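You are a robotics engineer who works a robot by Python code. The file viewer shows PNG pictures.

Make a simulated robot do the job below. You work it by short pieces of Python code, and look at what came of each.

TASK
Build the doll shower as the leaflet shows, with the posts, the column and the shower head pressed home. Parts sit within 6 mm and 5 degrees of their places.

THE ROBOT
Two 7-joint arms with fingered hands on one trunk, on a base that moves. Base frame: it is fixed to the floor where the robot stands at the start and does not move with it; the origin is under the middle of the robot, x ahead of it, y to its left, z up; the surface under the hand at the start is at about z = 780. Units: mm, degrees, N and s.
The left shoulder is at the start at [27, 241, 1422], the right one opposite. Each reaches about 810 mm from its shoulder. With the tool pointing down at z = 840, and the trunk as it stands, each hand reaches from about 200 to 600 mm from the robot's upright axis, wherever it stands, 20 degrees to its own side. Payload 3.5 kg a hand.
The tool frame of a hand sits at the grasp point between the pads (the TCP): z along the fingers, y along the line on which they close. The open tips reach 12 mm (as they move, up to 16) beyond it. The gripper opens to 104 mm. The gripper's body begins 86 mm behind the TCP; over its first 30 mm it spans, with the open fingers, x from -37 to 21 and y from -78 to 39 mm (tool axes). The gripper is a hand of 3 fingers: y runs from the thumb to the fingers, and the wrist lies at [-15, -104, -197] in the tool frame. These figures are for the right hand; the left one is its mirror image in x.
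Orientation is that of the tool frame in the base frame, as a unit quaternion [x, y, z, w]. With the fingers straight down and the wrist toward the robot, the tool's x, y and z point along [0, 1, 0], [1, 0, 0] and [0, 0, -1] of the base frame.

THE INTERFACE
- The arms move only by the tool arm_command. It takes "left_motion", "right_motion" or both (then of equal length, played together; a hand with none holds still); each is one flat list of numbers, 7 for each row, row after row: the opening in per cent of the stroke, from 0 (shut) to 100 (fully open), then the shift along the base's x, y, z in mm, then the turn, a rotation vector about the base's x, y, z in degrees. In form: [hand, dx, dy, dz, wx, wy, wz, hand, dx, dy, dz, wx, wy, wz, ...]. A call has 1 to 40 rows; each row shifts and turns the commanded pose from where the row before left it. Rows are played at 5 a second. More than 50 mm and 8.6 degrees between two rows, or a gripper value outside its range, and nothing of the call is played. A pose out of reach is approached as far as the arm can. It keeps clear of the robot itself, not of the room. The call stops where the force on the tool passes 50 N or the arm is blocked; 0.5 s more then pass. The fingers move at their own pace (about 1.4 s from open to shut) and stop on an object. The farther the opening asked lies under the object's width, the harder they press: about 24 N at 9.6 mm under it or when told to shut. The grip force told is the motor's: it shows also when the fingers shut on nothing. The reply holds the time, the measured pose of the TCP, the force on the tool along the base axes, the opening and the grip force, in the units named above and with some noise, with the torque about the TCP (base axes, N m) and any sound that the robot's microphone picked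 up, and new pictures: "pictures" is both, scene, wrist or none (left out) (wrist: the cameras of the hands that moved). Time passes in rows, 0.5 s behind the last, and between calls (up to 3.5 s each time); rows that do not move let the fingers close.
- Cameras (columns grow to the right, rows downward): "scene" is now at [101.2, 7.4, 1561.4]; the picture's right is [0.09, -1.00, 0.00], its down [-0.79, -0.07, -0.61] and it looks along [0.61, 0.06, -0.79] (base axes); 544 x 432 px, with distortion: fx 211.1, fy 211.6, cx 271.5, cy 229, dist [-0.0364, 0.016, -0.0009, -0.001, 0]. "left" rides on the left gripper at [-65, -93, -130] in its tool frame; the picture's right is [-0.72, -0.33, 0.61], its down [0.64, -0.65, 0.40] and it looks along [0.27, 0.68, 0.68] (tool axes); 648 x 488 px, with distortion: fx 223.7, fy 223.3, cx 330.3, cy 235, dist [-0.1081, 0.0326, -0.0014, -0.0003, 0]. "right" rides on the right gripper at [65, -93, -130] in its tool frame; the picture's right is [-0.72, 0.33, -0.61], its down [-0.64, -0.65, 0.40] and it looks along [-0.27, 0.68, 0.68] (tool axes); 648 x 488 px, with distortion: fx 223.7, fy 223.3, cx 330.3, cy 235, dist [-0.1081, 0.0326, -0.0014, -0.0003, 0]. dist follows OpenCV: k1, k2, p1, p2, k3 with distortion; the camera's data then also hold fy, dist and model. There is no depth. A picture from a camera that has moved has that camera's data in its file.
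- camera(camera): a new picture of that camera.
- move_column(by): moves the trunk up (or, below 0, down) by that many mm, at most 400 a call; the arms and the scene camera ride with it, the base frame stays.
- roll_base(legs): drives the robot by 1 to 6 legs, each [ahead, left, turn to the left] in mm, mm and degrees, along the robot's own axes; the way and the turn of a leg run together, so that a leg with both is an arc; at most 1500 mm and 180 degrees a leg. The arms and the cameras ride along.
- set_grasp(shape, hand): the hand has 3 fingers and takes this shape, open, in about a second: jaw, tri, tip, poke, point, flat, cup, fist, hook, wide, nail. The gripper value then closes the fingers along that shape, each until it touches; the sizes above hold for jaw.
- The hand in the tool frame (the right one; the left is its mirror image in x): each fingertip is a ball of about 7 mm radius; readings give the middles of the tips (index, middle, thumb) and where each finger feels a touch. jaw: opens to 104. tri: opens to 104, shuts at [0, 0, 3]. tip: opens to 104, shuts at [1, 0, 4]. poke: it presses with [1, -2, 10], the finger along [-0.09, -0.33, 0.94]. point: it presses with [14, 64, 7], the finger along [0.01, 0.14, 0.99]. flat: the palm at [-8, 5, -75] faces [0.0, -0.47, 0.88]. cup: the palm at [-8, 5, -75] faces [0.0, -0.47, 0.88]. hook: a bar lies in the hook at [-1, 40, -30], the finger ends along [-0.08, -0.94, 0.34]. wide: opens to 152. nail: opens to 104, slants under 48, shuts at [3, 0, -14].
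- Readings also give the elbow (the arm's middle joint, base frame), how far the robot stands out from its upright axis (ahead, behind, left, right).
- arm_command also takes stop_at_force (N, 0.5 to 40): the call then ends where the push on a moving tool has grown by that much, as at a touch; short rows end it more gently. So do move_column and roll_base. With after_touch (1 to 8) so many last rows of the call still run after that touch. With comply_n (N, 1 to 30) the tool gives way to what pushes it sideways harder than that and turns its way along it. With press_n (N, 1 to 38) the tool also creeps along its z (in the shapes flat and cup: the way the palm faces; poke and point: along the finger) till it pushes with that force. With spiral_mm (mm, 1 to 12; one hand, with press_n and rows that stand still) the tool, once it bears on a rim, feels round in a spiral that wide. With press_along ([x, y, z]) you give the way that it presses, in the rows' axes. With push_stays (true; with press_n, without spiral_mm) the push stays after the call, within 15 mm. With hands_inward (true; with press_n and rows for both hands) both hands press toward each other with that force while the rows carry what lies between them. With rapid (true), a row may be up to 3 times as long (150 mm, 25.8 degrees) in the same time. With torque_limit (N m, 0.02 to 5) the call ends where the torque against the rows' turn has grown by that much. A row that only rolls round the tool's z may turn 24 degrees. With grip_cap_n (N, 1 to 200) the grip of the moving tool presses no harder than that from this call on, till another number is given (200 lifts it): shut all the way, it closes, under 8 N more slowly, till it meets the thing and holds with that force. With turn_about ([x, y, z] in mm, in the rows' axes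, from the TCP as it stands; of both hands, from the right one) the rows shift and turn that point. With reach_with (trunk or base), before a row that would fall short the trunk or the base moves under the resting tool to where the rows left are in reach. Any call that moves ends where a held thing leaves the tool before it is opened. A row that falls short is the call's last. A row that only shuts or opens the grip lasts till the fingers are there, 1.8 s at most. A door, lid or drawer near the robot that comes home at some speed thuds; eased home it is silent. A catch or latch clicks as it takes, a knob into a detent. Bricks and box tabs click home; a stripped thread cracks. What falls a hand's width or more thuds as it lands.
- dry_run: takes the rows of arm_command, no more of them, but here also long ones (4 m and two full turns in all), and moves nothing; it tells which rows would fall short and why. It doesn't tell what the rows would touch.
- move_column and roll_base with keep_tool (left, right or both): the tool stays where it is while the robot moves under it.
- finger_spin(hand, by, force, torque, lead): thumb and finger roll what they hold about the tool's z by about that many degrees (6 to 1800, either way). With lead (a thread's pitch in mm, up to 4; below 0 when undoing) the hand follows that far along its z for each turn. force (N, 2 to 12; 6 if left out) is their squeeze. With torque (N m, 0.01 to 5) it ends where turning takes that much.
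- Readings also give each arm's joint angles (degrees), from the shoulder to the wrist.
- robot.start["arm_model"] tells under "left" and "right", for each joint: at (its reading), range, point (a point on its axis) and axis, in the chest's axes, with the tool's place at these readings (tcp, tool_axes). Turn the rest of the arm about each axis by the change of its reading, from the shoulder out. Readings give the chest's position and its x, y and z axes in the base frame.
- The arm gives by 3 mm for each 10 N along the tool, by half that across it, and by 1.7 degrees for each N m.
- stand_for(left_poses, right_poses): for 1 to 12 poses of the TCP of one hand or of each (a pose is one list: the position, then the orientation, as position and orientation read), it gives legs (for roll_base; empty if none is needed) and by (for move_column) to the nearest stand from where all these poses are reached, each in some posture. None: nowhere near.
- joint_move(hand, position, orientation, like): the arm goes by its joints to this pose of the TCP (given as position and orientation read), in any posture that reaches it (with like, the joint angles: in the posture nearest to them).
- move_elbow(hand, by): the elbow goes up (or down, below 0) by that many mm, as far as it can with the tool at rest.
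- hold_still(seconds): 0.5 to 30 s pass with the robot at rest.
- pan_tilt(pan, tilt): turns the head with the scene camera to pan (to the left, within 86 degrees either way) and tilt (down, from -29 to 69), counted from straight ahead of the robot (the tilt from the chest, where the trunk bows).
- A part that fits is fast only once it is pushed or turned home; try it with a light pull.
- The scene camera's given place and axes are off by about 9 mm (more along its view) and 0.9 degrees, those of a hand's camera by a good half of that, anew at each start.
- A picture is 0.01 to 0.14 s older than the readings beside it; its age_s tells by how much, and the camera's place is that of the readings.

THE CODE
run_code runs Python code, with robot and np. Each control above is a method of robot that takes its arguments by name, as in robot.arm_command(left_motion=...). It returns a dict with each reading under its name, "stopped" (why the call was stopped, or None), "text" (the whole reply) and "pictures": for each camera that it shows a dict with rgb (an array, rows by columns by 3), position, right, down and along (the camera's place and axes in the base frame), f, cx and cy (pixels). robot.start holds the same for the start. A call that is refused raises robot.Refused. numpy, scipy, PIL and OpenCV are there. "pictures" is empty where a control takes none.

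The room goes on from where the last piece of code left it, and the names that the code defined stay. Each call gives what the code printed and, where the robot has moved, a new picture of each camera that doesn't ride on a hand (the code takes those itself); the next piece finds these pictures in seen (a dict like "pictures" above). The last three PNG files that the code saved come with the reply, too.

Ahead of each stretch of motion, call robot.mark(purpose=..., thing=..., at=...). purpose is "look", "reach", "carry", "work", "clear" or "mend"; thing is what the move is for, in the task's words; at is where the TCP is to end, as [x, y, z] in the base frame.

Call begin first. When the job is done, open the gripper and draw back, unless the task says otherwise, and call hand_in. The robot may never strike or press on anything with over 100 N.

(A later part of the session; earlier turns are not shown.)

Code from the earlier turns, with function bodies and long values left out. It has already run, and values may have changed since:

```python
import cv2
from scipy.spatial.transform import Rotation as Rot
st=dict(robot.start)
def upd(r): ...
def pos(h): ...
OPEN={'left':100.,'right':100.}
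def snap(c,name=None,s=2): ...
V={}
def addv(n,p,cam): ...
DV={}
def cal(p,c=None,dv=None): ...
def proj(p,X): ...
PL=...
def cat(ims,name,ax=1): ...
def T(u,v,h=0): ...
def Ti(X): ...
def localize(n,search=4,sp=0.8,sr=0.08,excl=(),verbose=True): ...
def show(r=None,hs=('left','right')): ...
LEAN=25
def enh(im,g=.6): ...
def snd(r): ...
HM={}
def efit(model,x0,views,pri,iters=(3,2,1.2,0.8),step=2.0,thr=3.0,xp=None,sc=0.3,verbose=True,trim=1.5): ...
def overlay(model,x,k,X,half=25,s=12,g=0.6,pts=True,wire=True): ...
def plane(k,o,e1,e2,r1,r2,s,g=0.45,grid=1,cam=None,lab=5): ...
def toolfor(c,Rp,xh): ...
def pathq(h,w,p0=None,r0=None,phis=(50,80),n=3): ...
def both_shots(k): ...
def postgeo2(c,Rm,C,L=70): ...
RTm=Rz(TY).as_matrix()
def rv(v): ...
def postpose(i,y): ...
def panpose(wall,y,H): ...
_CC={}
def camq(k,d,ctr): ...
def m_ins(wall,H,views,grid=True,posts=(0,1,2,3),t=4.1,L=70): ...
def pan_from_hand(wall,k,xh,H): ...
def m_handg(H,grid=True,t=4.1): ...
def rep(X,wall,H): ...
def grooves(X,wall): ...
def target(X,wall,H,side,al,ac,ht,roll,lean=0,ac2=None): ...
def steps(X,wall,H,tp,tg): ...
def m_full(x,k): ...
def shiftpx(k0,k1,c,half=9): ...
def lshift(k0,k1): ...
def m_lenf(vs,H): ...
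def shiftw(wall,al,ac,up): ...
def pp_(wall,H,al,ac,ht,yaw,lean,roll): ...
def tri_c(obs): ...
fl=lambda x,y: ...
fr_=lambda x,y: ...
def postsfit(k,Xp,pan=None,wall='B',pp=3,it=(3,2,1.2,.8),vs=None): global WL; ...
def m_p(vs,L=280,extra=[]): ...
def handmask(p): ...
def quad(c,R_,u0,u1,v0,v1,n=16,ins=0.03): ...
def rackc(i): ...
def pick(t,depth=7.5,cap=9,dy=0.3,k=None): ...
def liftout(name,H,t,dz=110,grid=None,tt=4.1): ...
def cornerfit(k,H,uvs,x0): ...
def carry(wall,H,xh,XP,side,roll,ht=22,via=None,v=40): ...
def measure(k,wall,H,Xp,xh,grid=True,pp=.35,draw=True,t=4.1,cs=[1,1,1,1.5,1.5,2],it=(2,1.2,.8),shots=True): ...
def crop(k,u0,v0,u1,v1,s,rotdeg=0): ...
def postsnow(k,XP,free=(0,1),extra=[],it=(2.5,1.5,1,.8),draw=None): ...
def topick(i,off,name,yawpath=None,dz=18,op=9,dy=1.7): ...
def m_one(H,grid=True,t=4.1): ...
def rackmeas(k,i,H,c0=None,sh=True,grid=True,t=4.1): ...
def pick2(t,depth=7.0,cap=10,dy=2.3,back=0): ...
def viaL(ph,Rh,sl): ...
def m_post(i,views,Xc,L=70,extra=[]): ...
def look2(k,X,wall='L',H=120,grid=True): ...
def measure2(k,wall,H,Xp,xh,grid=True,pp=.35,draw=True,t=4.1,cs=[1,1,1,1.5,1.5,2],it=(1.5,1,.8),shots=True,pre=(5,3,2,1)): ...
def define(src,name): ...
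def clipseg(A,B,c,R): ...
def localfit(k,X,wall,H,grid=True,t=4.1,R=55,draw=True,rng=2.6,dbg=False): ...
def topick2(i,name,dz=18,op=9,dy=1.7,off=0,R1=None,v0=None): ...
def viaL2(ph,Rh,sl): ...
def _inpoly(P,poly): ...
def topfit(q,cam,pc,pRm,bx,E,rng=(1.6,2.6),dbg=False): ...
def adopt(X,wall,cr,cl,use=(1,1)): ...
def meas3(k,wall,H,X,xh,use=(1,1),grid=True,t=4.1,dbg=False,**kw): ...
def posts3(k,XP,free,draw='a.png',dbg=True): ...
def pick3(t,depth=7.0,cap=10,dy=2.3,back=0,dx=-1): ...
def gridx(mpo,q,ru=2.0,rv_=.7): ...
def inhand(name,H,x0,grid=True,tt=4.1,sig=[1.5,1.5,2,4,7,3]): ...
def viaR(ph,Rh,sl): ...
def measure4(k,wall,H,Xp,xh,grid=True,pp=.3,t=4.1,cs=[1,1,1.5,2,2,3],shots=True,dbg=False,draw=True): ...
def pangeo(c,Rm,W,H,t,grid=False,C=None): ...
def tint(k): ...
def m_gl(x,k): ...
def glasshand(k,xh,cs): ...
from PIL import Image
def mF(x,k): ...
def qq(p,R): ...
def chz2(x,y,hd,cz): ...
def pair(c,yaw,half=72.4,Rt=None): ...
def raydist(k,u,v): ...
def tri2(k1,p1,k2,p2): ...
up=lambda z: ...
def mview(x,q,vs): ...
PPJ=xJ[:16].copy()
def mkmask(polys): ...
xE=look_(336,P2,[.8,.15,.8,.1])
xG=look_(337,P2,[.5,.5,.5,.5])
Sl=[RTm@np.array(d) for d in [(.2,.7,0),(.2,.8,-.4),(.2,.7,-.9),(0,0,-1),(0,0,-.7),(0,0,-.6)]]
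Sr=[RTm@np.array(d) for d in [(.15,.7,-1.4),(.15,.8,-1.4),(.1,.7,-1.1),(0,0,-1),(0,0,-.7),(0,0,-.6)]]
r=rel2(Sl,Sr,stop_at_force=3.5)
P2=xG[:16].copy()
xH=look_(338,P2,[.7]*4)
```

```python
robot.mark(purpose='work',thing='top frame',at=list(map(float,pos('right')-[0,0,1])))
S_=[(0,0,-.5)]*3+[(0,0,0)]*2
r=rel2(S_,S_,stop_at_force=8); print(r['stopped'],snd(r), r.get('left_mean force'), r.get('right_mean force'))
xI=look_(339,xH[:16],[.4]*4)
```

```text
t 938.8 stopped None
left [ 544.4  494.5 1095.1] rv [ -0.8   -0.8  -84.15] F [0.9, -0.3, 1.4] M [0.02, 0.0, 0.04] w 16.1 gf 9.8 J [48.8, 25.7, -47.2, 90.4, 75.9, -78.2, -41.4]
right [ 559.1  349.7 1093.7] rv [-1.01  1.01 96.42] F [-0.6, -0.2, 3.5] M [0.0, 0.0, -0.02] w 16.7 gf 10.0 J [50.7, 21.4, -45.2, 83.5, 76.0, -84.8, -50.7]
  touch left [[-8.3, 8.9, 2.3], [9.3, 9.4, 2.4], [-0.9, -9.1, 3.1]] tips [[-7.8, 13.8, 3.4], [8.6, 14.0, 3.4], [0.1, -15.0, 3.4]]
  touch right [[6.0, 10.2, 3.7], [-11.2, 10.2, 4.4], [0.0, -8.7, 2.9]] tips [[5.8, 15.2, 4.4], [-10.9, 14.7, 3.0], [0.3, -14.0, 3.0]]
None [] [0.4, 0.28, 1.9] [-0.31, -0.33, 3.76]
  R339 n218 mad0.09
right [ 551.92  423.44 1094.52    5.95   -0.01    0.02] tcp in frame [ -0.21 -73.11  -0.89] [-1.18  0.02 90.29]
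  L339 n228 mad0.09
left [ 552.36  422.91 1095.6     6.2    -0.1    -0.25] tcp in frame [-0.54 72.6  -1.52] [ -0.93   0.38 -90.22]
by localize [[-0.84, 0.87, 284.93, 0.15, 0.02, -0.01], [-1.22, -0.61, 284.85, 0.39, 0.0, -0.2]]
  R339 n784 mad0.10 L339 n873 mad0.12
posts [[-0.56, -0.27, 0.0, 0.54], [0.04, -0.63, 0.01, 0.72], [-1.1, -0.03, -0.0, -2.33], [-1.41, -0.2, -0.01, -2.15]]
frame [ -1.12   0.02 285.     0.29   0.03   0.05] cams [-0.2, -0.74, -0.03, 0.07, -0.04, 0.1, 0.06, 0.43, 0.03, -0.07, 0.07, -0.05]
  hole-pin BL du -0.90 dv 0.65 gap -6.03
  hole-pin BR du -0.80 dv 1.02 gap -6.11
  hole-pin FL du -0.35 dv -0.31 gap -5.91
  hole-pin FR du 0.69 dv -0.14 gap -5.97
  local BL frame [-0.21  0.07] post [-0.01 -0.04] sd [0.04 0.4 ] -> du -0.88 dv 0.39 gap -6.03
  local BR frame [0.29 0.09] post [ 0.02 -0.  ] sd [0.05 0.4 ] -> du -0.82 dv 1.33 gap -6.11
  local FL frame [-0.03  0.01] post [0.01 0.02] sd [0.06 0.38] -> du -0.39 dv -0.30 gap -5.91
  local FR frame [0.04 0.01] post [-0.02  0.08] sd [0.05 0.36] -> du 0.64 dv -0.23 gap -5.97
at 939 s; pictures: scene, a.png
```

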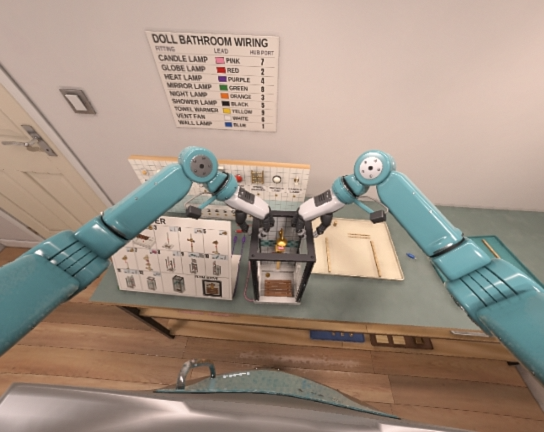

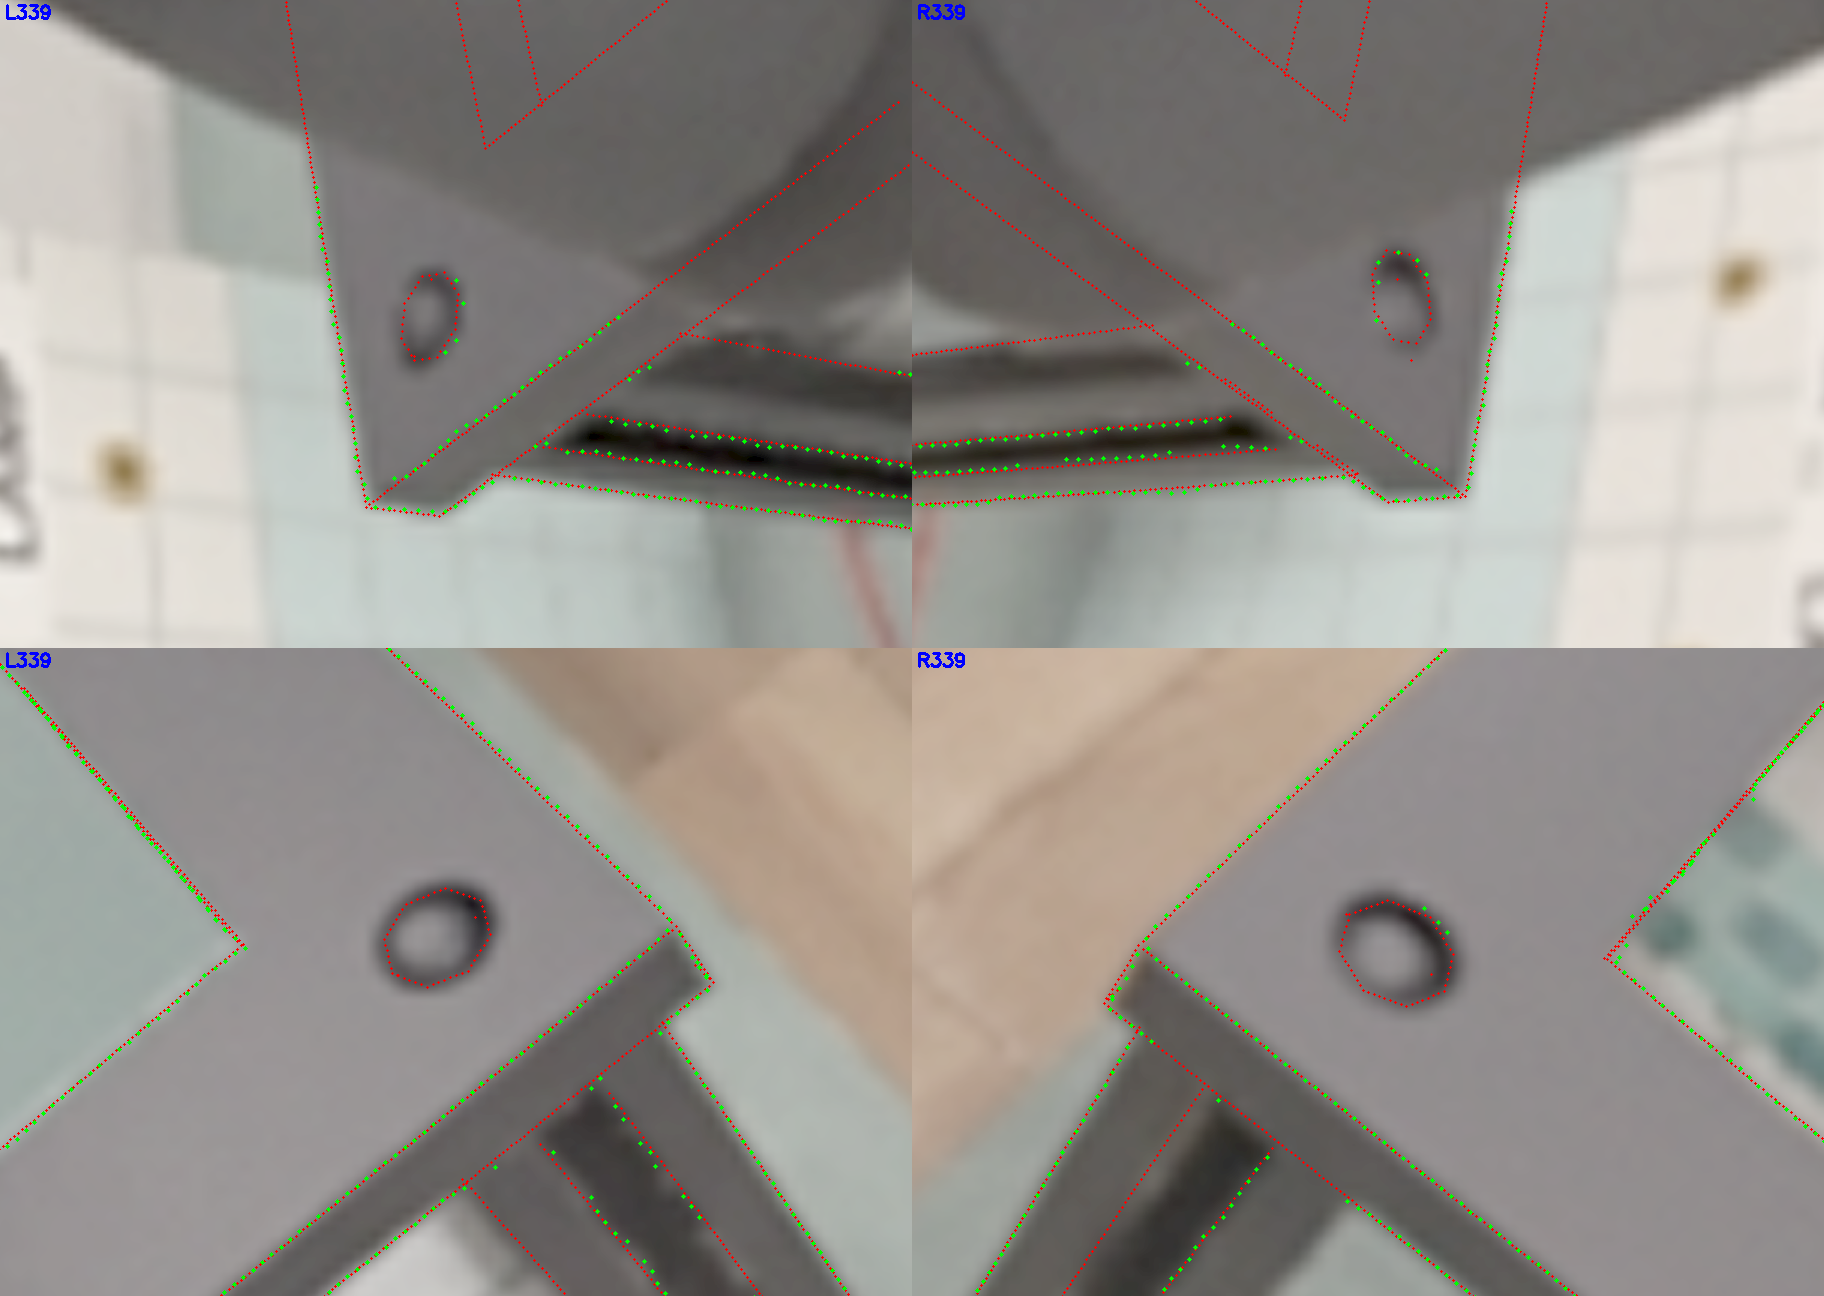

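```python
robot.mark(purpose='clear',thing='top frame',at=list(map(float,pos('right')+[0,0,60])))
ml=[];mr=[]
for o,zl,zr in [(0,.9,1.4),(17,0,0),(23,0,0),(27,0,0),(30,0,0),(30,5,5),(30,12,12),(30,18,18),(30,16,16),(30,8,8)]:
    ml+=[o,0,0,zl,0,0,0]; mr+=[o,0,0,zr,0,0,0]
r=upd(robot.arm_command(left_motion=ml[:35],right_motion=mr[:35])); OPEN['left']=OPEN['right']=30.; show(); print(snd(r))
if st['left_grip_width']>26 and st['right_grip_width']>26 and st['left_finger_force']<1 and st['right_finger_force']<1:
    r=upd(robot.arm_command(left_motion=ml[35:],right_motion=mr[35:])); show(); print(snd(r))
both_shots(340)
for q in ['R340','L340']: localize(q); _CC.pop(q,None)
Image.fromarray(np.hstack([V['R340']['rgb'],V['L340']['rgb']])).resize((1944,732),Image.LANCZOS).save('b.png')
ps=snap('scene'); addv('S340',ps,'scene')
Image.fromarray(enh(crop('S340',225,185,345,320,8),.7)).save('a.png')
```

```text
t 940.7 stopped None
left [ 544.   494.1 1094. ] rv [ -0.98  -0.8  -84.04] F [-0.7, 0.6, 0.0] M [-0.03, 0.05, 0.01] w 30.1 gf 0.0 J [48.7, 25.7, -47.2, 90.4, 75.9, -78.1, -41.5]
right [ 559.3  350.2 1094.3] rv [-1.1   1.1  96.42] F [0.5, 1.1, 0.7] M [0.01, 0.03, 0.02] w 30.5 gf 0.1 J [50.8, 21.4, -45.3, 83.5, 76.0, -84.9, -50.6]
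[]
t 942.2 stopped None
left [ 544.6  494.9 1153. ] rv [ -0.98  -0.8  -83.57] F [0.9, -0.1, 0.8] M [-0.01, -0.03, 0.01] w 30.5 gf 0.0 J [54.0, 25.9, -45.1, 94.0, 78.6, -83.6, -35.4]
right [ 559.6  350.  1152.9] rv [-1.1   1.1  96.42] F [-0.3, -0.8, 0.3] M [-0.02, -0.03, -0.02] w 31.2 gf 0.0 J [56.0, 21.5, -43.2, 86.9, 78.8, -90.5, -44.9]
[]
loc R340 53 med 0.11 [ 0.2   0.34  1.04 -0.02  0.03  0.03] sd [0.52 0.55 0.34]
loc L340 106 med 0.13 [-0.14 -0.15  0.65 -0.09  0.03  0.03] sd [0.24 0.18 0.15]
at 942 s; pictures: scene, b.png, a.png
```

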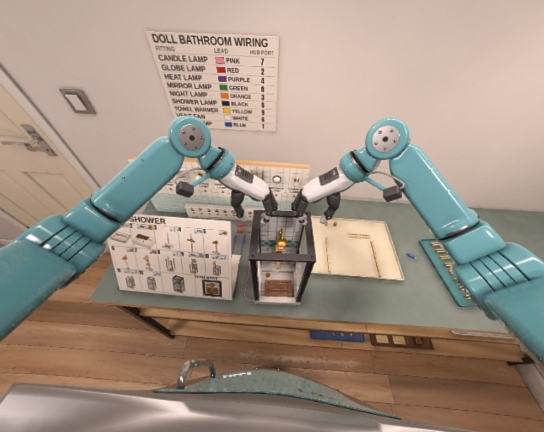

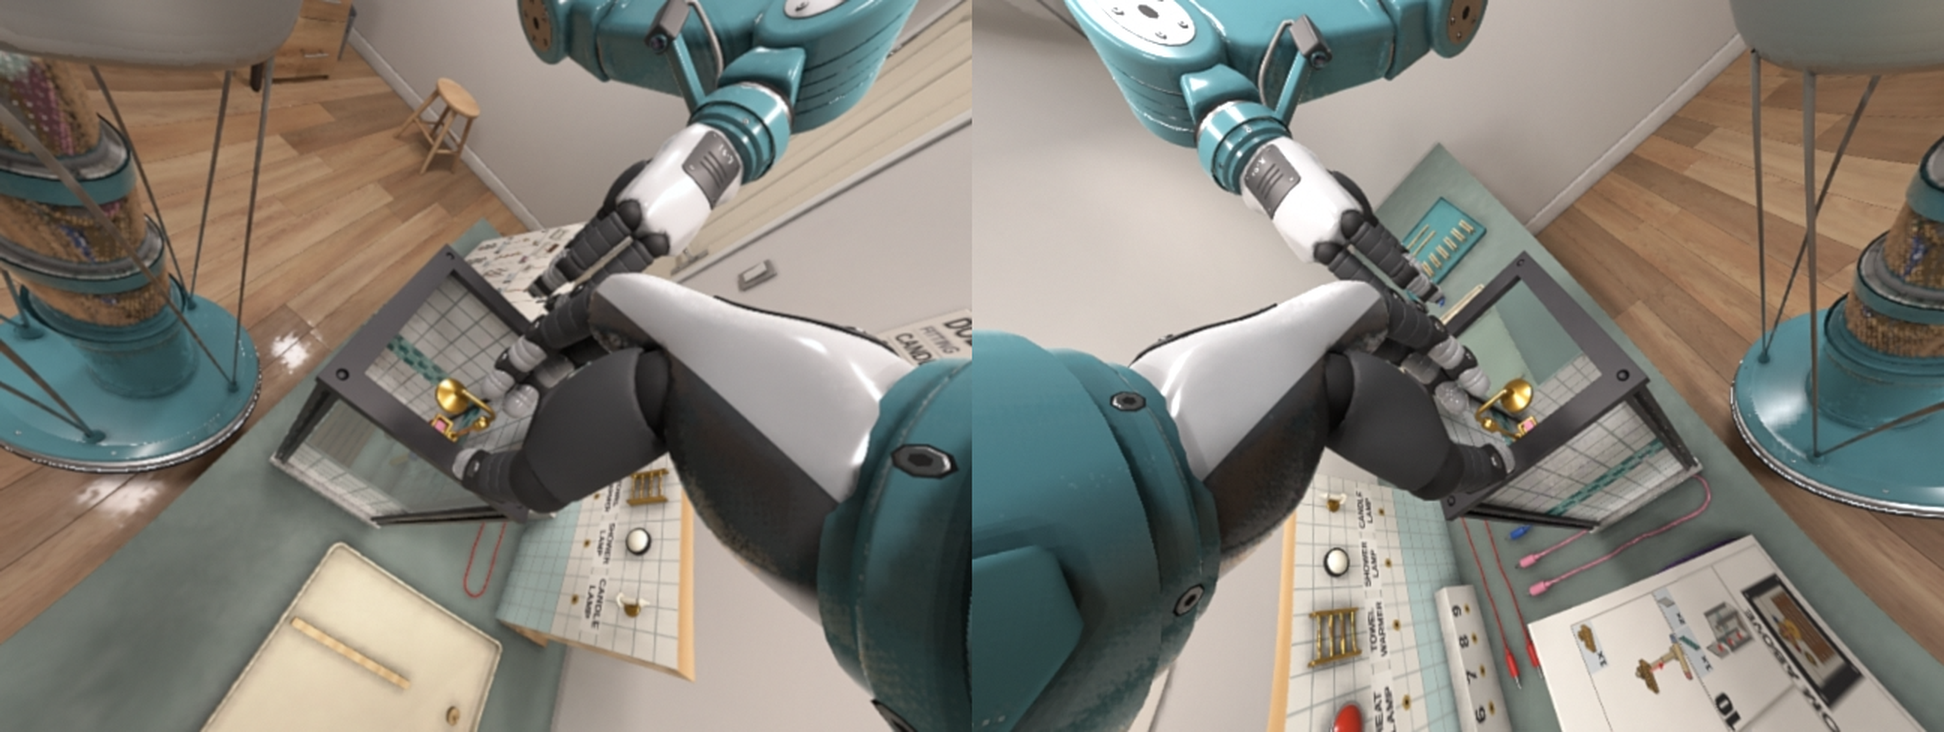

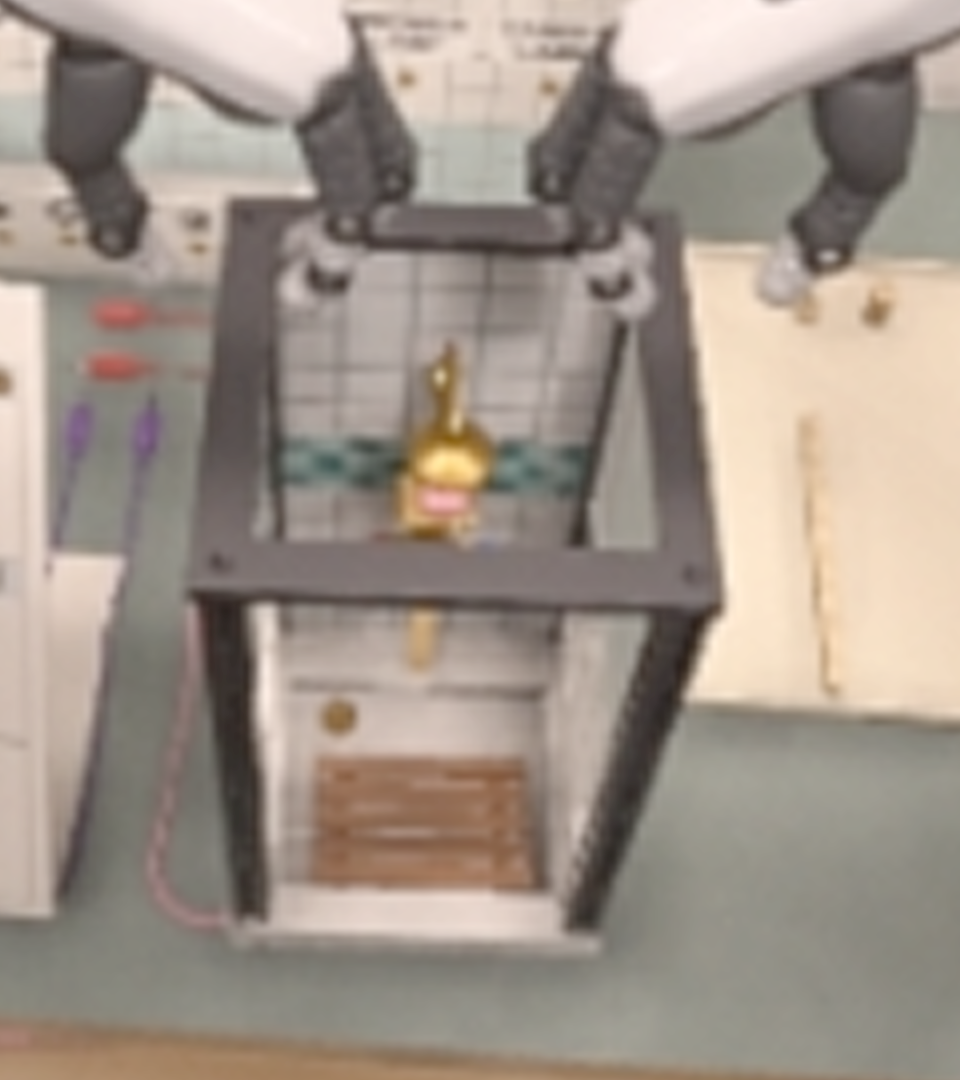

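```python
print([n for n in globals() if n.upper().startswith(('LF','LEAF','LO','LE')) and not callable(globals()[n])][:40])
print({k:(np.round(v[0]).tolist() if hasattr(v[0],'__len__') else v[0]) for k,v in PL.items()})
for k in PL: print(k,[np.round(a,3).tolist() if hasattr(a,'__len__') else a for a in PL[k]][:6])
```

```text
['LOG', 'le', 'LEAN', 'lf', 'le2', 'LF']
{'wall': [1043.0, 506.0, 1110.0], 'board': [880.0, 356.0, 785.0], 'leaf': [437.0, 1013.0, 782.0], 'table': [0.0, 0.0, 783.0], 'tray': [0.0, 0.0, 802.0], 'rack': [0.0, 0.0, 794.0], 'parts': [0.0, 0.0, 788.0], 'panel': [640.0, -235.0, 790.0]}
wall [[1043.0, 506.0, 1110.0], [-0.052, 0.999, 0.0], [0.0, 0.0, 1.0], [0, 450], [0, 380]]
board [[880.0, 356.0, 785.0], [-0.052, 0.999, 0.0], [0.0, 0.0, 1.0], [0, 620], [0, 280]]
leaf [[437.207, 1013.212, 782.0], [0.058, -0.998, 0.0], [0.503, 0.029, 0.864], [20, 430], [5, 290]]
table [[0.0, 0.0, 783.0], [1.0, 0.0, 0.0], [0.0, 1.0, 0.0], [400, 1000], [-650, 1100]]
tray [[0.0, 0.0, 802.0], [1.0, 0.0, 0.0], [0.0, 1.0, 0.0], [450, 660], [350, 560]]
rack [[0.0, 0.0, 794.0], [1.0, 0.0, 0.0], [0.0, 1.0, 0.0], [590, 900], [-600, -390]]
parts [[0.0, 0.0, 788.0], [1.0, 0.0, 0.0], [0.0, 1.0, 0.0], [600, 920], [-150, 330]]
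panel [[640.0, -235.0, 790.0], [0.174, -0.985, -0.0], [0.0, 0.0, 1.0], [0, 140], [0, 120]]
at 942 s; pictures: none, as the robot has not moved
```

```python
o,e1,e2=[np.array(a) for a in PL['leaf'][:3]]
def bestviews(P,n=8,nrm=None):
    out=[]
    for k,p in V.items():
        if k[0] not in 'RL' or 'cam' not in p: continue
        c=cal(k); d=P-np.array(c['position'])
        if d@np.array(c['along'])<=0.35*np.linalg.norm(d): continue
        if nrm is not None and d@nrm>0: continue
        uv=proj(c,np.array([P,P+e1,P+e2]))
        if not(10<uv[0,0]<638 and 10<uv[0,1]<478): continue
        mk=HM[p['cam']]
        if mk[int(uv[0,1]),int(uv[0,0])]==0: continue
        s=np.linalg.svd(uv[1:]-uv[0])[1]; out.append((round(float(s[1]),2),k))
    return sorted(out)[::-1][:n]
nr=np.cross(e1,e2); print(nr)
for a,b_ in [(100,220),(330,220),(100,70),(330,70),(380,50)]: print(a,b_,bestviews(o+e1*a+e2*b_,6,nr))
```

```text
[-0.86 -0.05  0.5 ]
100 220 [(1.36, 'L5'), (0.66, 'L9'), (0.65, 'L4'), (0.48, 'L6'), (0.15, 'R282'), (0.15, 'R279')]
330 220 [(1.38, 'L2'), (0.97, 'L9'), (0.75, 'R211'), (0.75, 'L3'), (0.73, 'R210'), (0.72, 'R216')]
100 70 [(1.32, 'L4'), (0.62, 'L2'), (0.43, 'L6'), (0.41, 'L10'), (0.4, 'L3'), (0.34, 'L1')]
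330 70 [(1.35, 'L3'), (0.89, 'L9'), (0.52, 'L340'), (0.51, 'L332'), (0.46, 'L99'), (0.46, 'L98')]
380 50 [(1.76, 'L3'), (0.89, 'L9'), (0.57, 'R211'), (0.57, 'R210'), (0.51, 'R217'), (0.5, 'R216')]
at 942 s; pictures: none, as the robot has not moved
```

```python
s=4.3
q1=plane('L5',o,e1,e2,(10,225),(140,300),s,g=1,grid=0); q2=plane('L2',o,e1,e2,(225,440),(140,300),s,g=1,grid=0)
q3=plane('L4',o,e1,e2,(10,225),(0,140),s,g=1,grid=0); q4=plane('L3',o,e1,e2,(225,440),(0,140),s,g=1,grid=0)
cat([np.hstack([q1,q2]),np.hstack([q3,q4])],'a.png',0)
```

```text
at 942 s; pictures: a.png
```

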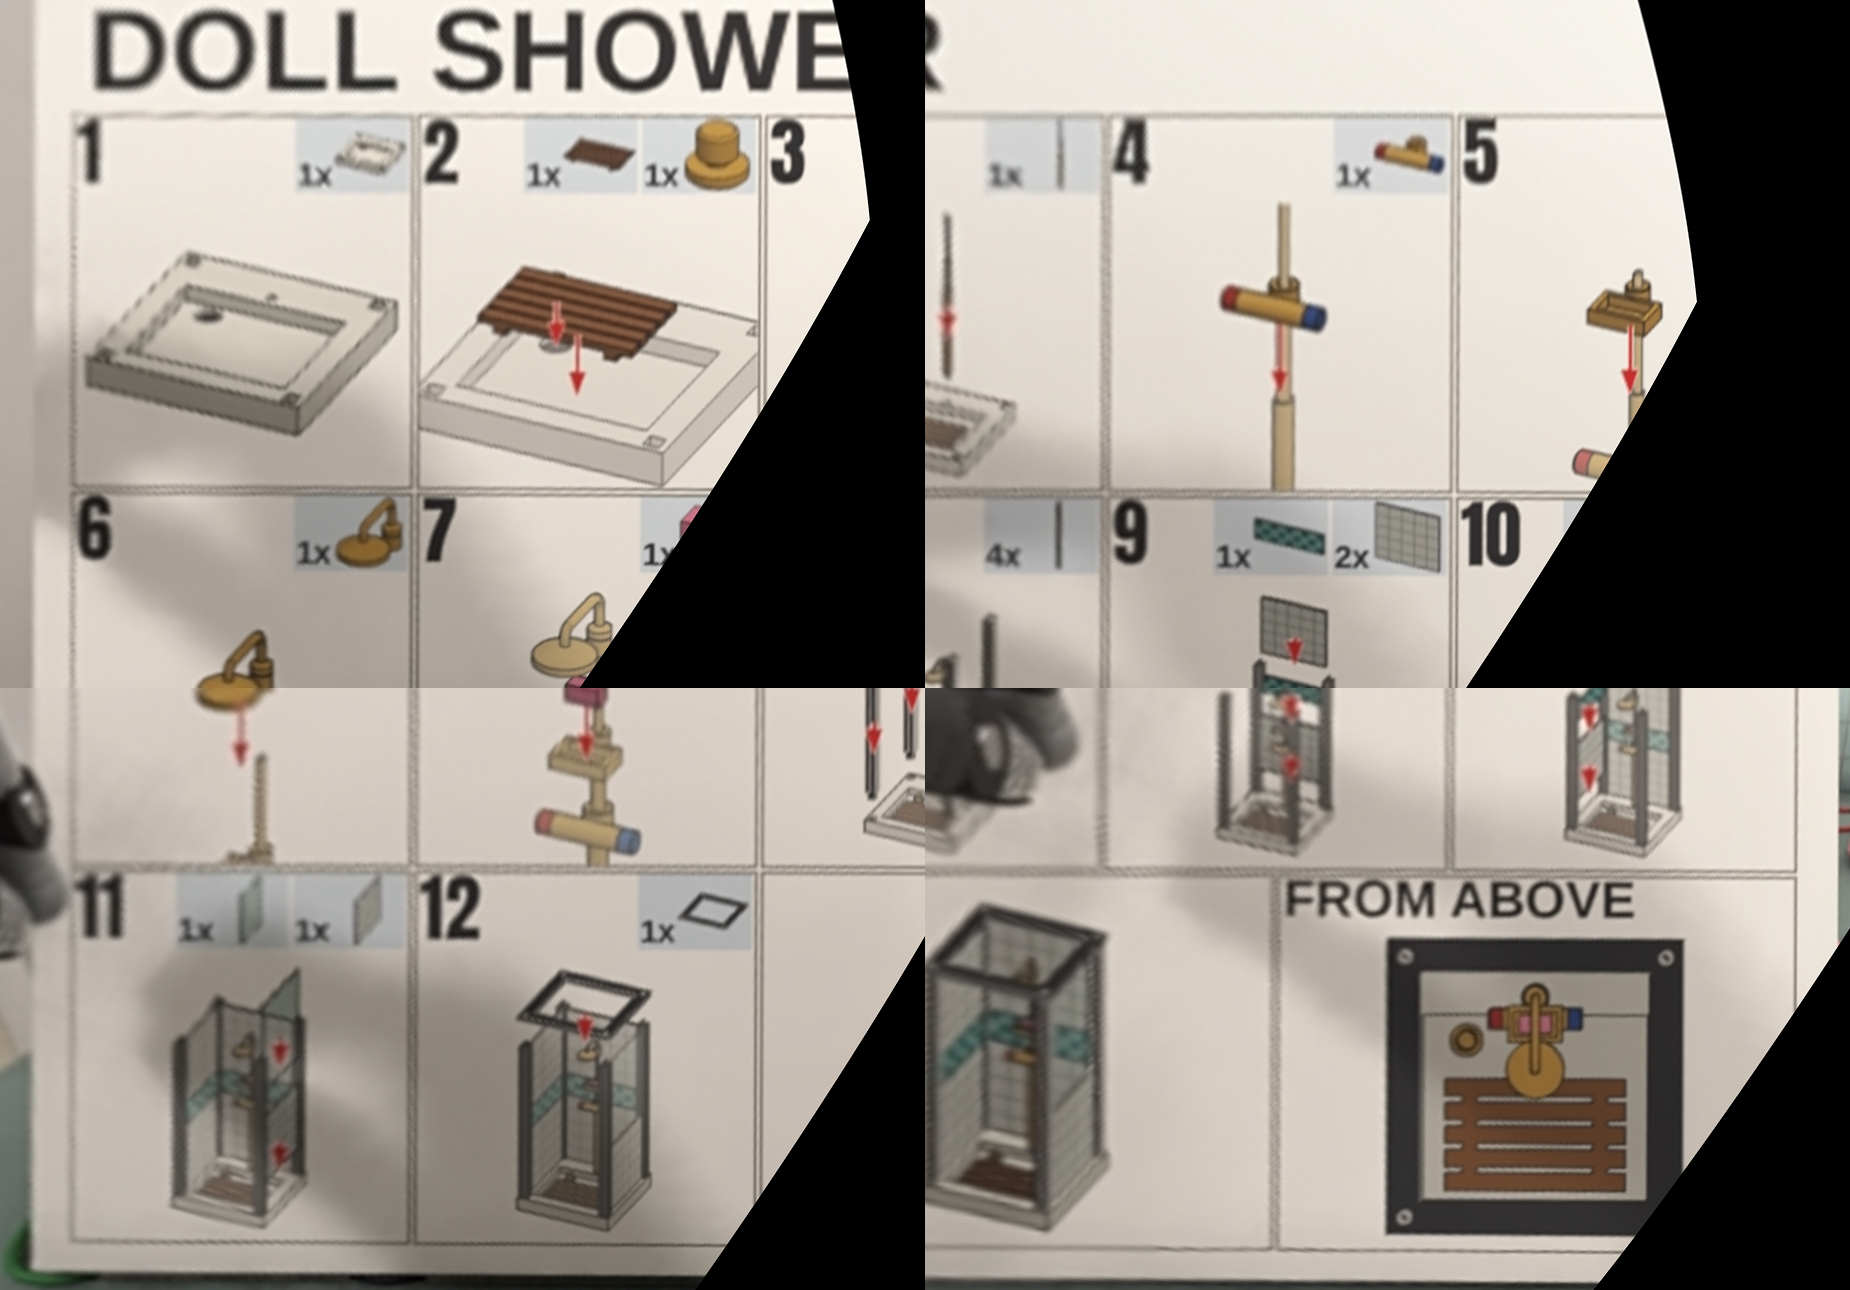

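```python
print(LEAN)
Pd=T(36,0,172); L_=[]
for k,p in V.items():
    if k[0] not in 'RL' or 'cam' not in p or not k[1:].isdigit() or int(k[1:])<150: continue
    c=cal(k); d=Pd-np.array(c['position'])
    if d@np.array(c['along'])<=0.35*np.linalg.norm(d): continue
    uv=proj(c,np.array([Pd]))[0]
    if not(10<uv[0]<638 and 10<uv[1]<478): continue
    im=V[k]['rgb'][max(0,int(uv[1])-12):int(uv[1])+13,max(0,int(uv[0])-12):int(uv[0])+13].astype(int); pk=((im[...,0]-im[...,1]>35)&(im[...,2]-im[...,1]>3)).sum()
    if pk>8: L_.append((int(k[1:]),k,int(pk),np.round(Ti(c['position'])).astype(int).tolist()))
print([(l[1],l[2],l[3]) for l in sorted(L_)])
```

```text
25
[('L152', 34, [-121, 182, 495]), ('R153', 55, [-119, -72, 190]), ('R154', 29, [-129, -73, 179]), ('R155', 20, [-126, -80, 178]), ('L156', 31, [-121, 182, 495]), ('L157', 31, [-121, 182, 495]), ('L159', 31, [-121, 182, 495]), ('R159', 108, [-15, -205, 224]), ('L160', 32, [-121, 182, 495]), ('R160', 111, [-27, -195, 215]), ('L161', 32, [-121, 182, 495]), ('R161', 105, [-30, -193, 210]), ('L162', 33, [-122, 182, 495]), ('R162', 99, [-30, -192, 203]), ('L163', 33, [-122, 182, 495]), ('R163', 86, [-29, -192, 194]), ('L164', 30, [-122, 182, 495]), ('R164', 89, [-29, -192, 197]), ('L165', 31, [-121, 182, 495]), ('R165', 86, [-31, -193, 201]), ('L166', 32, [-121, 182, 494]), ('R166', 92, [-31, -193, 198]), ('L167', 32, [-121, 182, 494]), ('L171', 32, [-121, 183, 495]), ('L172', 33, [-121, 183, 495]), ('L173', 32, [-121, 182, 495]), ('L174', 35, [-121, 183, 495]), ('L175', 32, [-121, 183, 495]), ('L176', 30, [-121, 182, 495]), ('L181', 32, [-122, 182, 495]), ('L182', 32, [-122, 182, 495]), ('L184', 29, [-121, 182, 495]), ('L186', 27, [-121, 182, 495]), ('L187', 29, [-121, 182, 495]), ('L189', 29, [-121, 182, 494]), ('R189',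 129, [-160, -60, 223]), ('L190', 29, [-121, 182, 494]), ('R190', 119, [-164, -57, 225]), ('R191', 115, [-163, -56, 219]), ('L192', 29, [-122, 182, 495]), ('R192', 95, [-163, -57, 201]), ('L193', 31, [-121, 182, 495]), ('R193', 99, [-165, -57, 208]), ('L194', 30, [-121, 182, 494]), ('R194', 82, [-174, -49, 207]), ('L195', 29, [-121, 182, 494]), ('R195', 92, [-174, -48, 208]), ('L196', 29, [-121, 182, 494]), ('L198', 31, [-121, 182, 494]), ('R198', 43, [-160, -204, 226]), ('L199', 29, [-121, 182, 494]), ('R199', 35, [-173, -197, 220]), ('L200', 30, [-121, 182, 494]), ('R200', 36, [-174, -196, 217]), ('R201', 32, [-171, -200, 211]), ('L202', 32, [-122, 182, 495]), ('R202', 26, [-172, -200, 194]), ('L203', 33, [-121, 182, 495]), ('R203', 28, [-172, -199, 201]), ('L204', 32, [-121, 182, 494]), ('R204', 29, [-171, -199, 202]), ('L205', 87, [-52, 233, 365]), ('L209', 82, [-52, 234, 366]), ('R209', 57, [-17, 99, 547]), ('L210', 82, [-52, 234, 366]), ('R210', 61, [-18, 83, 535]), ('L211', 83, [-52, 234, 366]), ('R211', 62, [-20, 84, 528]), ('L212', 80, [-52, 234, 366]), ('R212', 67, [-21, 91, 522]), ('L213', 83, [-52, 234, 366]), ('R213', 66, [-20, 90, 521]), ('L214', 81, [-52, 234, 366]), ('R214', 53, [-6, 100, 535]), ('L215', 84, [-52, 233, 366]), ('R215', 56, [-10, 95, 535]), ('L216', 83, [-52, 234, 366]), ('R216', 57, [-8, 94, 534]), ('L217', 82, [-52, 234, 366]), ('R217', 59, [-10, 91, 530]), ('L218', 81, [-52, 234, 366]), ('R218', 56, [-9, 97, 541]), ('L219', 82, [-52, 234, 366]), ('R219', 63, [-16, 97, 527]), ('L220', 79, [-52, 234, 366]), ('R220', 61, [-18, 97, 528]), ('L221', 82, [-52, 234, 366]), ('R221', 66, [-15, 97, 527]), ('L222', 82, [-52, 234, 366]), ('R222', 65, [-17, 95, 524]), ('L223', 81, [-52, 234, 366]), ('R223', 66, [-15, 93, 523]), ('L224', 79, [-52, 234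, 366]), ('R224', 66, [-12, 92, 522]), ('L225', 83, [-52, 234, 366]), ('R225', 68, [-12, 94, 517]), ('L226', 79, [-52, 233, 365]), ('R226', 119, [-19, 107, 416]), ('L227', 76, [-52, 234, 366]), ('R227', 189, [-19, 109, 307]), ('L228', 74, [-52, 234, 366]), ('R228', 172, [-20, 108, 298]), ('L229', 84, [-52, 234, 366]), ('R229', 103, [-20, 109, 441]), ('L230', 79, [-52, 233, 366]), ('R230', 105, [-19, 108, 441]), ('L234', 82, [-52, 233, 366]), ('R234', 87, [-21, 103, 467]), ('L235', 84, [-52, 233, 366]), ('R235', 99, [-19, 110, 442]), ('L236', 79, [-52, 233, 366]), ('R236', 105, [-18, 110, 435]), ('L237', 85, [-52, 233, 366]), ('R237', 104, [-20, 111, 431]), ('L238', 81, [-52, 233, 366]), ('R238', 107, [-19, 113, 431]), ('L239', 80, [-52, 233, 365]), ('R239', 107, [-21, 115, 431]), ('L240', 82, [-52, 233, 366]), ('R240', 106, [-21, 115, 428]), ('L241', 82, [-52, 233, 365]), ('R241', 137, [-20, 115, 368]), ('L242', 76, [-52, 234, 366]), ('R242', 174, [-21, 114, 313]), ('L243', 82, [-52, 233, 366]), ('R243', 104, [-21, 114, 436]), ('L246', 84, [-52, 233, 366]), ('R246', 37, [-20, 57, 548]), ('L247', 83, [-52, 233, 366]), ('R247', 50, [-19, 67, 528]), ('L248', 80, [-52, 233, 366]), ('R248', 47, [-22, 64, 528]), ('L249', 82, [-52, 233, 366]), ('R249', 48, [-20, 63, 527]), ('L250', 83, [-52, 233, 366]), ('R250', 51, [-19, 63, 523]), ('L251', 82, [-52, 233, 365]), ('R251', 57, [-20, 65, 515]), ('L252', 85, [-52, 234, 366]), ('R252', 74, [-24, 70, 480]), ('L253', 82, [-52, 233, 366]), ('R253', 95, [-24, 68, 450]), ('L254', 80, [-52, 233, 365]), ('R254', 145, [-24, 71, 403]), ('L255', 81, [-52, 233, 366]), ('R255', 151, [-24, 72, 396]), ('L256', 80, [-52, 233, 366]), ('R256', 114, [-24, 70, 431]), ('L259', 82, [-52, 233, 366]), ('L260', 79, [-52, 233, 366]), ('L261', 82, [-52, 233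, 366]), ('L262', 81, [-52, 233, 366]), ('L263', 82, [-52, 233, 366]), ('L264', 82, [-52, 233, 366]), ('L265', 82, [-52, 233, 366]), ('L266', 84, [-52, 233, 366]), ('L267', 79, [-52, 233, 366]), ('L268', 80, [-52, 233, 366]), ('L269', 18, [-52, 234, 366]), ('R269', 219, [-63, -22, 326]), ('R270', 380, [-64, -21, 294]), ('L271', 79, [-52, 233, 365]), ('L274', 80, [-52, 233, 366]), ('L275', 83, [-52, 233, 365]), ('L276', 82, [-52, 233, 365]), ('L277', 79, [-52, 233, 365]), ('L278', 82, [-52, 233, 365]), ('L279', 80, [-52, 234, 366]), ('L282', 80, [-52, 234, 366]), ('L283', 83, [-52, 234, 366]), ('L284', 74, [-52, 234, 366]), ('L285', 78, [-52, 234, 366]), ('L286', 81, [-52, 234, 366]), ('R310', 48, [-71, -184, 449]), ('R322', 22, [-70, -175, 431]), ('L323', 26, [-93, 89, 505]), ('R323', 26, [45, -208, 497]), ('L332', 32, [-68, 157, 486]), ('R332', 53, [-67, -171, 477]), ('L340', 21, [-69, 168, 485]), ('R340', 26, [-66, -159, 481])]
at 942 s; pictures: none, as the robot has not moved
```

```python
def upview(k,P,half,s=None,g=.75,size=600):
    c=cal(k); n_=P-np.array(c['position']); n_/=np.linalg.norm(n_); e1_=np.cross(n_,[0,0,1.]); e1_/=np.linalg.norm(e1_); e2_=np.cross(e1_,n_)
    im=plane(k,P,e1_,e2_,(-half,half),(-half,half),size/2/half,g=g,grid=0); cv2.putText(im,k,(5,18),0,.6,(0,0,255),2); return im[:size,:size]
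ks=['R160','R166','R190','R228','R242','R270','L286','R332','R340']
for k in ks:
    if k not in DV: localize(k,verbose=False); _CC.pop(k,None)
ims=[upview(k,T(38,0,168),42) for k in ks]
cat([np.hstack(ims[i:i+3]) for i in (0,3,6)],'a.png',0)
```

```text
at 942 s; pictures: a.png
```

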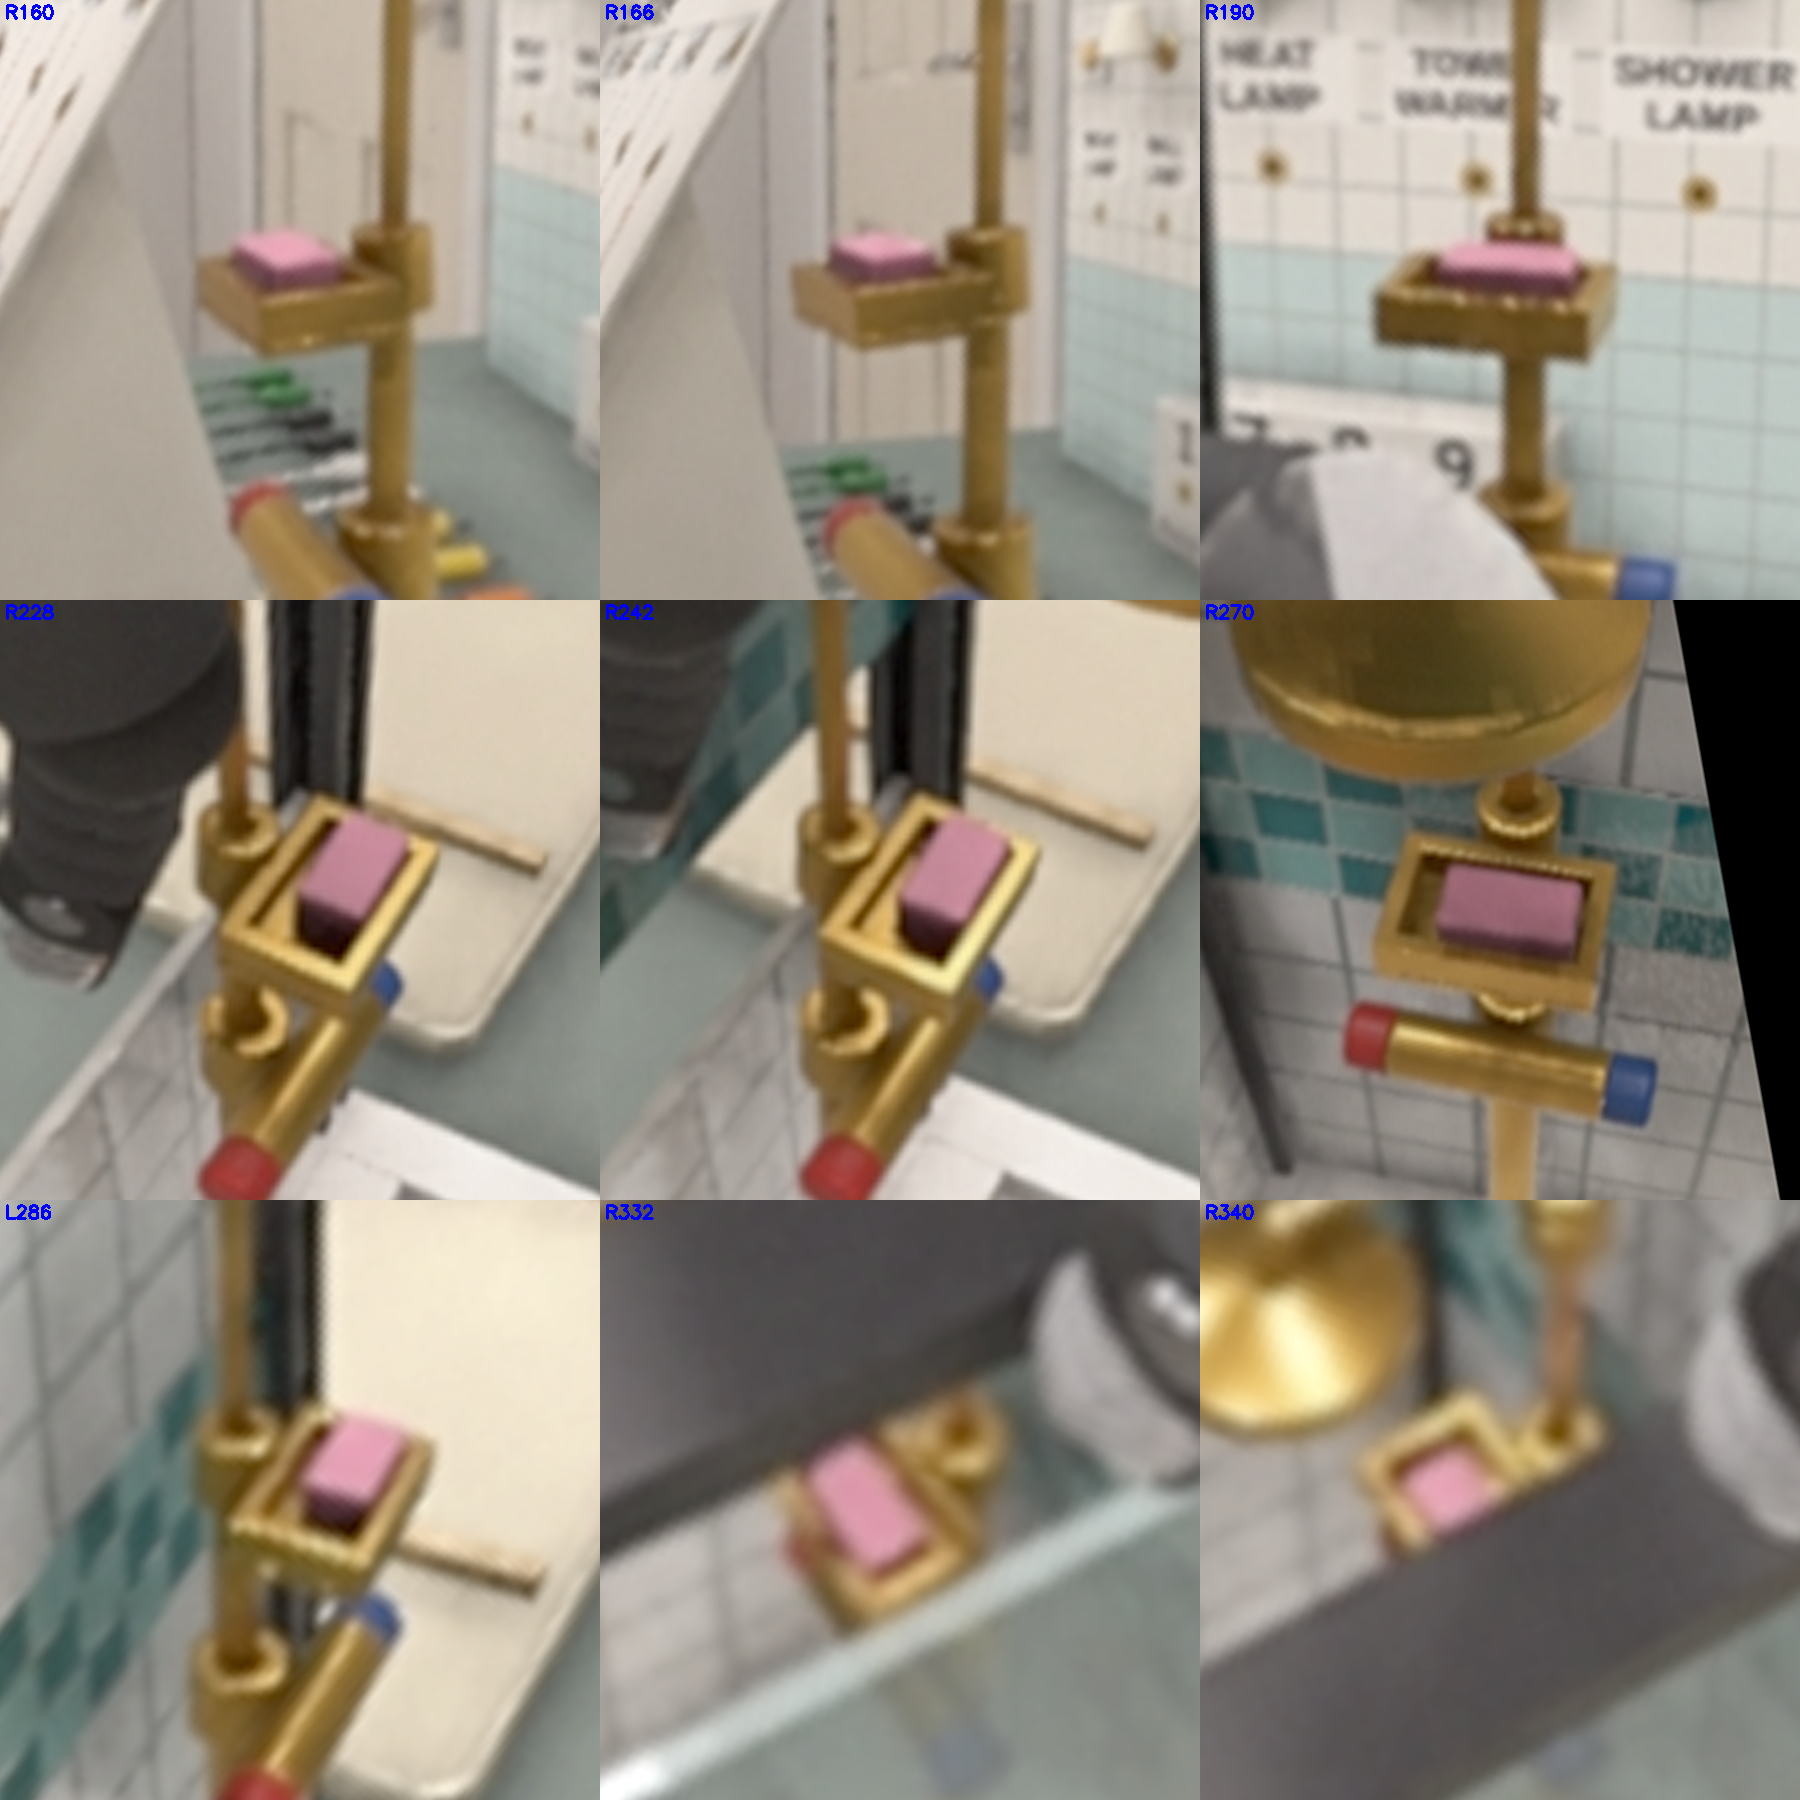

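```python
define('''
def boxe(c,Rm,hd,top_only=False):
    A=[];B=[]; sq=[(1,1),(-1,1),(-1,-1),(1,-1)]
    for j in range(4):
        p,q=np.array(sq[j])*hd[:2],np.array(sq[(j+1)%4])*hd[:2]
        A.append(np.r_[p,hd[2]]);B.append(np.r_[q,hd[2]])
        if not top_only: A+=[np.r_[p,-hd[2]],np.r_[p,hd[2]]];B+=[np.r_[q,-hd[2]],np.r_[p,-hd[2]]]
    return c+np.array(A)@Rm.T,c+np.array(B)@Rm.T
def spose(y): return T(*y[:3]),RTm@(Rot.from_rotvec(np.radians([y[4],y[5],0]))*Rz(y[3])).as_matrix()
def mDS(vs):
    def m(x,q):
        j=vs.index(q); cam=camq(q,np.r_[x[19+3*j:22+3*j],0,0,0],T(36,0,170))
        c,Rm=spose(x[:6]); hd=x[6:9]; w=x[9]; a1,b1=boxe(c,Rm,hd); a2,b2=boxe(c,Rm,hd-[w,w,0],True)
        cs,Rs=spose(x[10:16]); hs=x[16:19]; a3,b3=boxe(cs,Rs,hs)
        bx=[(c+Rm@[s*(hd[0]-w/2),0,0],Rm,[w/2,hd[1],hd[2]]) for s in (1,-1)]+[(c+Rm@[0,s*(hd[1]-w/2),0],Rm,[hd[0],w/2,hd[2]]) for s in (1,-1)]+[(c-Rm[:,2]*(hd[2]-1),Rm,[hd[0],hd[1],1]),(cs,Rs,hs),(c+Rm@[14,0,2],Rm,[5,5,7])]
        A=np.vstack([a1,a2,a3]); return cam,A,np.vstack([b1,b2,b3]),[0]*len(A),bx
    return m
''','mDS')
vsD=['R160','R166','R190','R192','R228','R242','R270','R269','L286']
for k in vsD:
    if k not in DV: localize(k,verbose=False)
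    _CC.pop(k,None); HM[k]=np.ones((488,648),np.uint8)
m=mDS(vsD)
x0=np.r_[34.5,0,168,0,0,-4.5,9.8,14.7,4,2.2,33,-1.5,171.5,0,0,-4.5,5,9,4.3,np.zeros(3*len(vsD))]
xDS=efit(m,x0,vsD,np.r_[2,2,2,4,4,4,.6,.6,.6,.5,2,2,2,4,4,4,1,1,1,[.7]*(3*len(vsD))],iters=(2,1.5,1.1,.8,.8),step=1.0,trim=1.2)
print('dish',np.round(xDS[:10],2),np.round(efit.sd[:6],2)); print('soap',np.round(xDS[10:19],2),np.round(efit.sd[10:16],2)); print(np.round(xDS[19:].reshape(-1,3),2).tolist())
for y in (xDS[:6],xDS[10:16]): print('angle',np.degrees(Rot.from_matrix(RTm.T@spose(y)[1]).magnitude()).round(2))
ims=[]
for q in vsD:
    hf=224*26/np.linalg.norm(T(36,0,170)-cal(q)['position'])*(1.5 if q in('R270','R269') else 1.15); ims.append(cv2.resize(overlay(m,xDS,q,T(36,0,170),hf,300/hf,.75,True),(600,600)))
cat([np.hstack(ims[i:i+3]) for i in (0,3,6)],'a.png',0)
```

```text
R160 n67 mad0.13 R166 n116 mad0.14 R190 n151 mad0.13 R192 n143 mad0.10 R228 n261 mad0.15 R242 n245 mad0.16 R270 n360 mad0.17 R269 n276 mad0.18 L286 n127 mad0.18
dish [ 34.11  -0.53 168.56   0.44   0.25  -4.16   9.63  14.8    3.82   2.55] [0.29 0.27 0.29 0.12 0.15 0.23]
soap [ 32.35  -1.88 171.86   2.2    1.68  -7.35   4.77   9.85   3.82] [0.29 0.29 0.32 0.29 0.31 0.46]
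[[0.23, 0.01, 0.03], [-1.69, 0.44, -0.27], [-0.73, 0.02, 0.0], [-0.55, 0.24, -0.12], [0.65, -0.0, -0.2], [0.99, -0.4, -0.61], [-0.18, -0.27, 0.6], [0.44, -0.1, 0.63], [0.95, 0.18, -0.19]]
angle 4.2
angle 7.85
at 942 s; pictures: a.png
```

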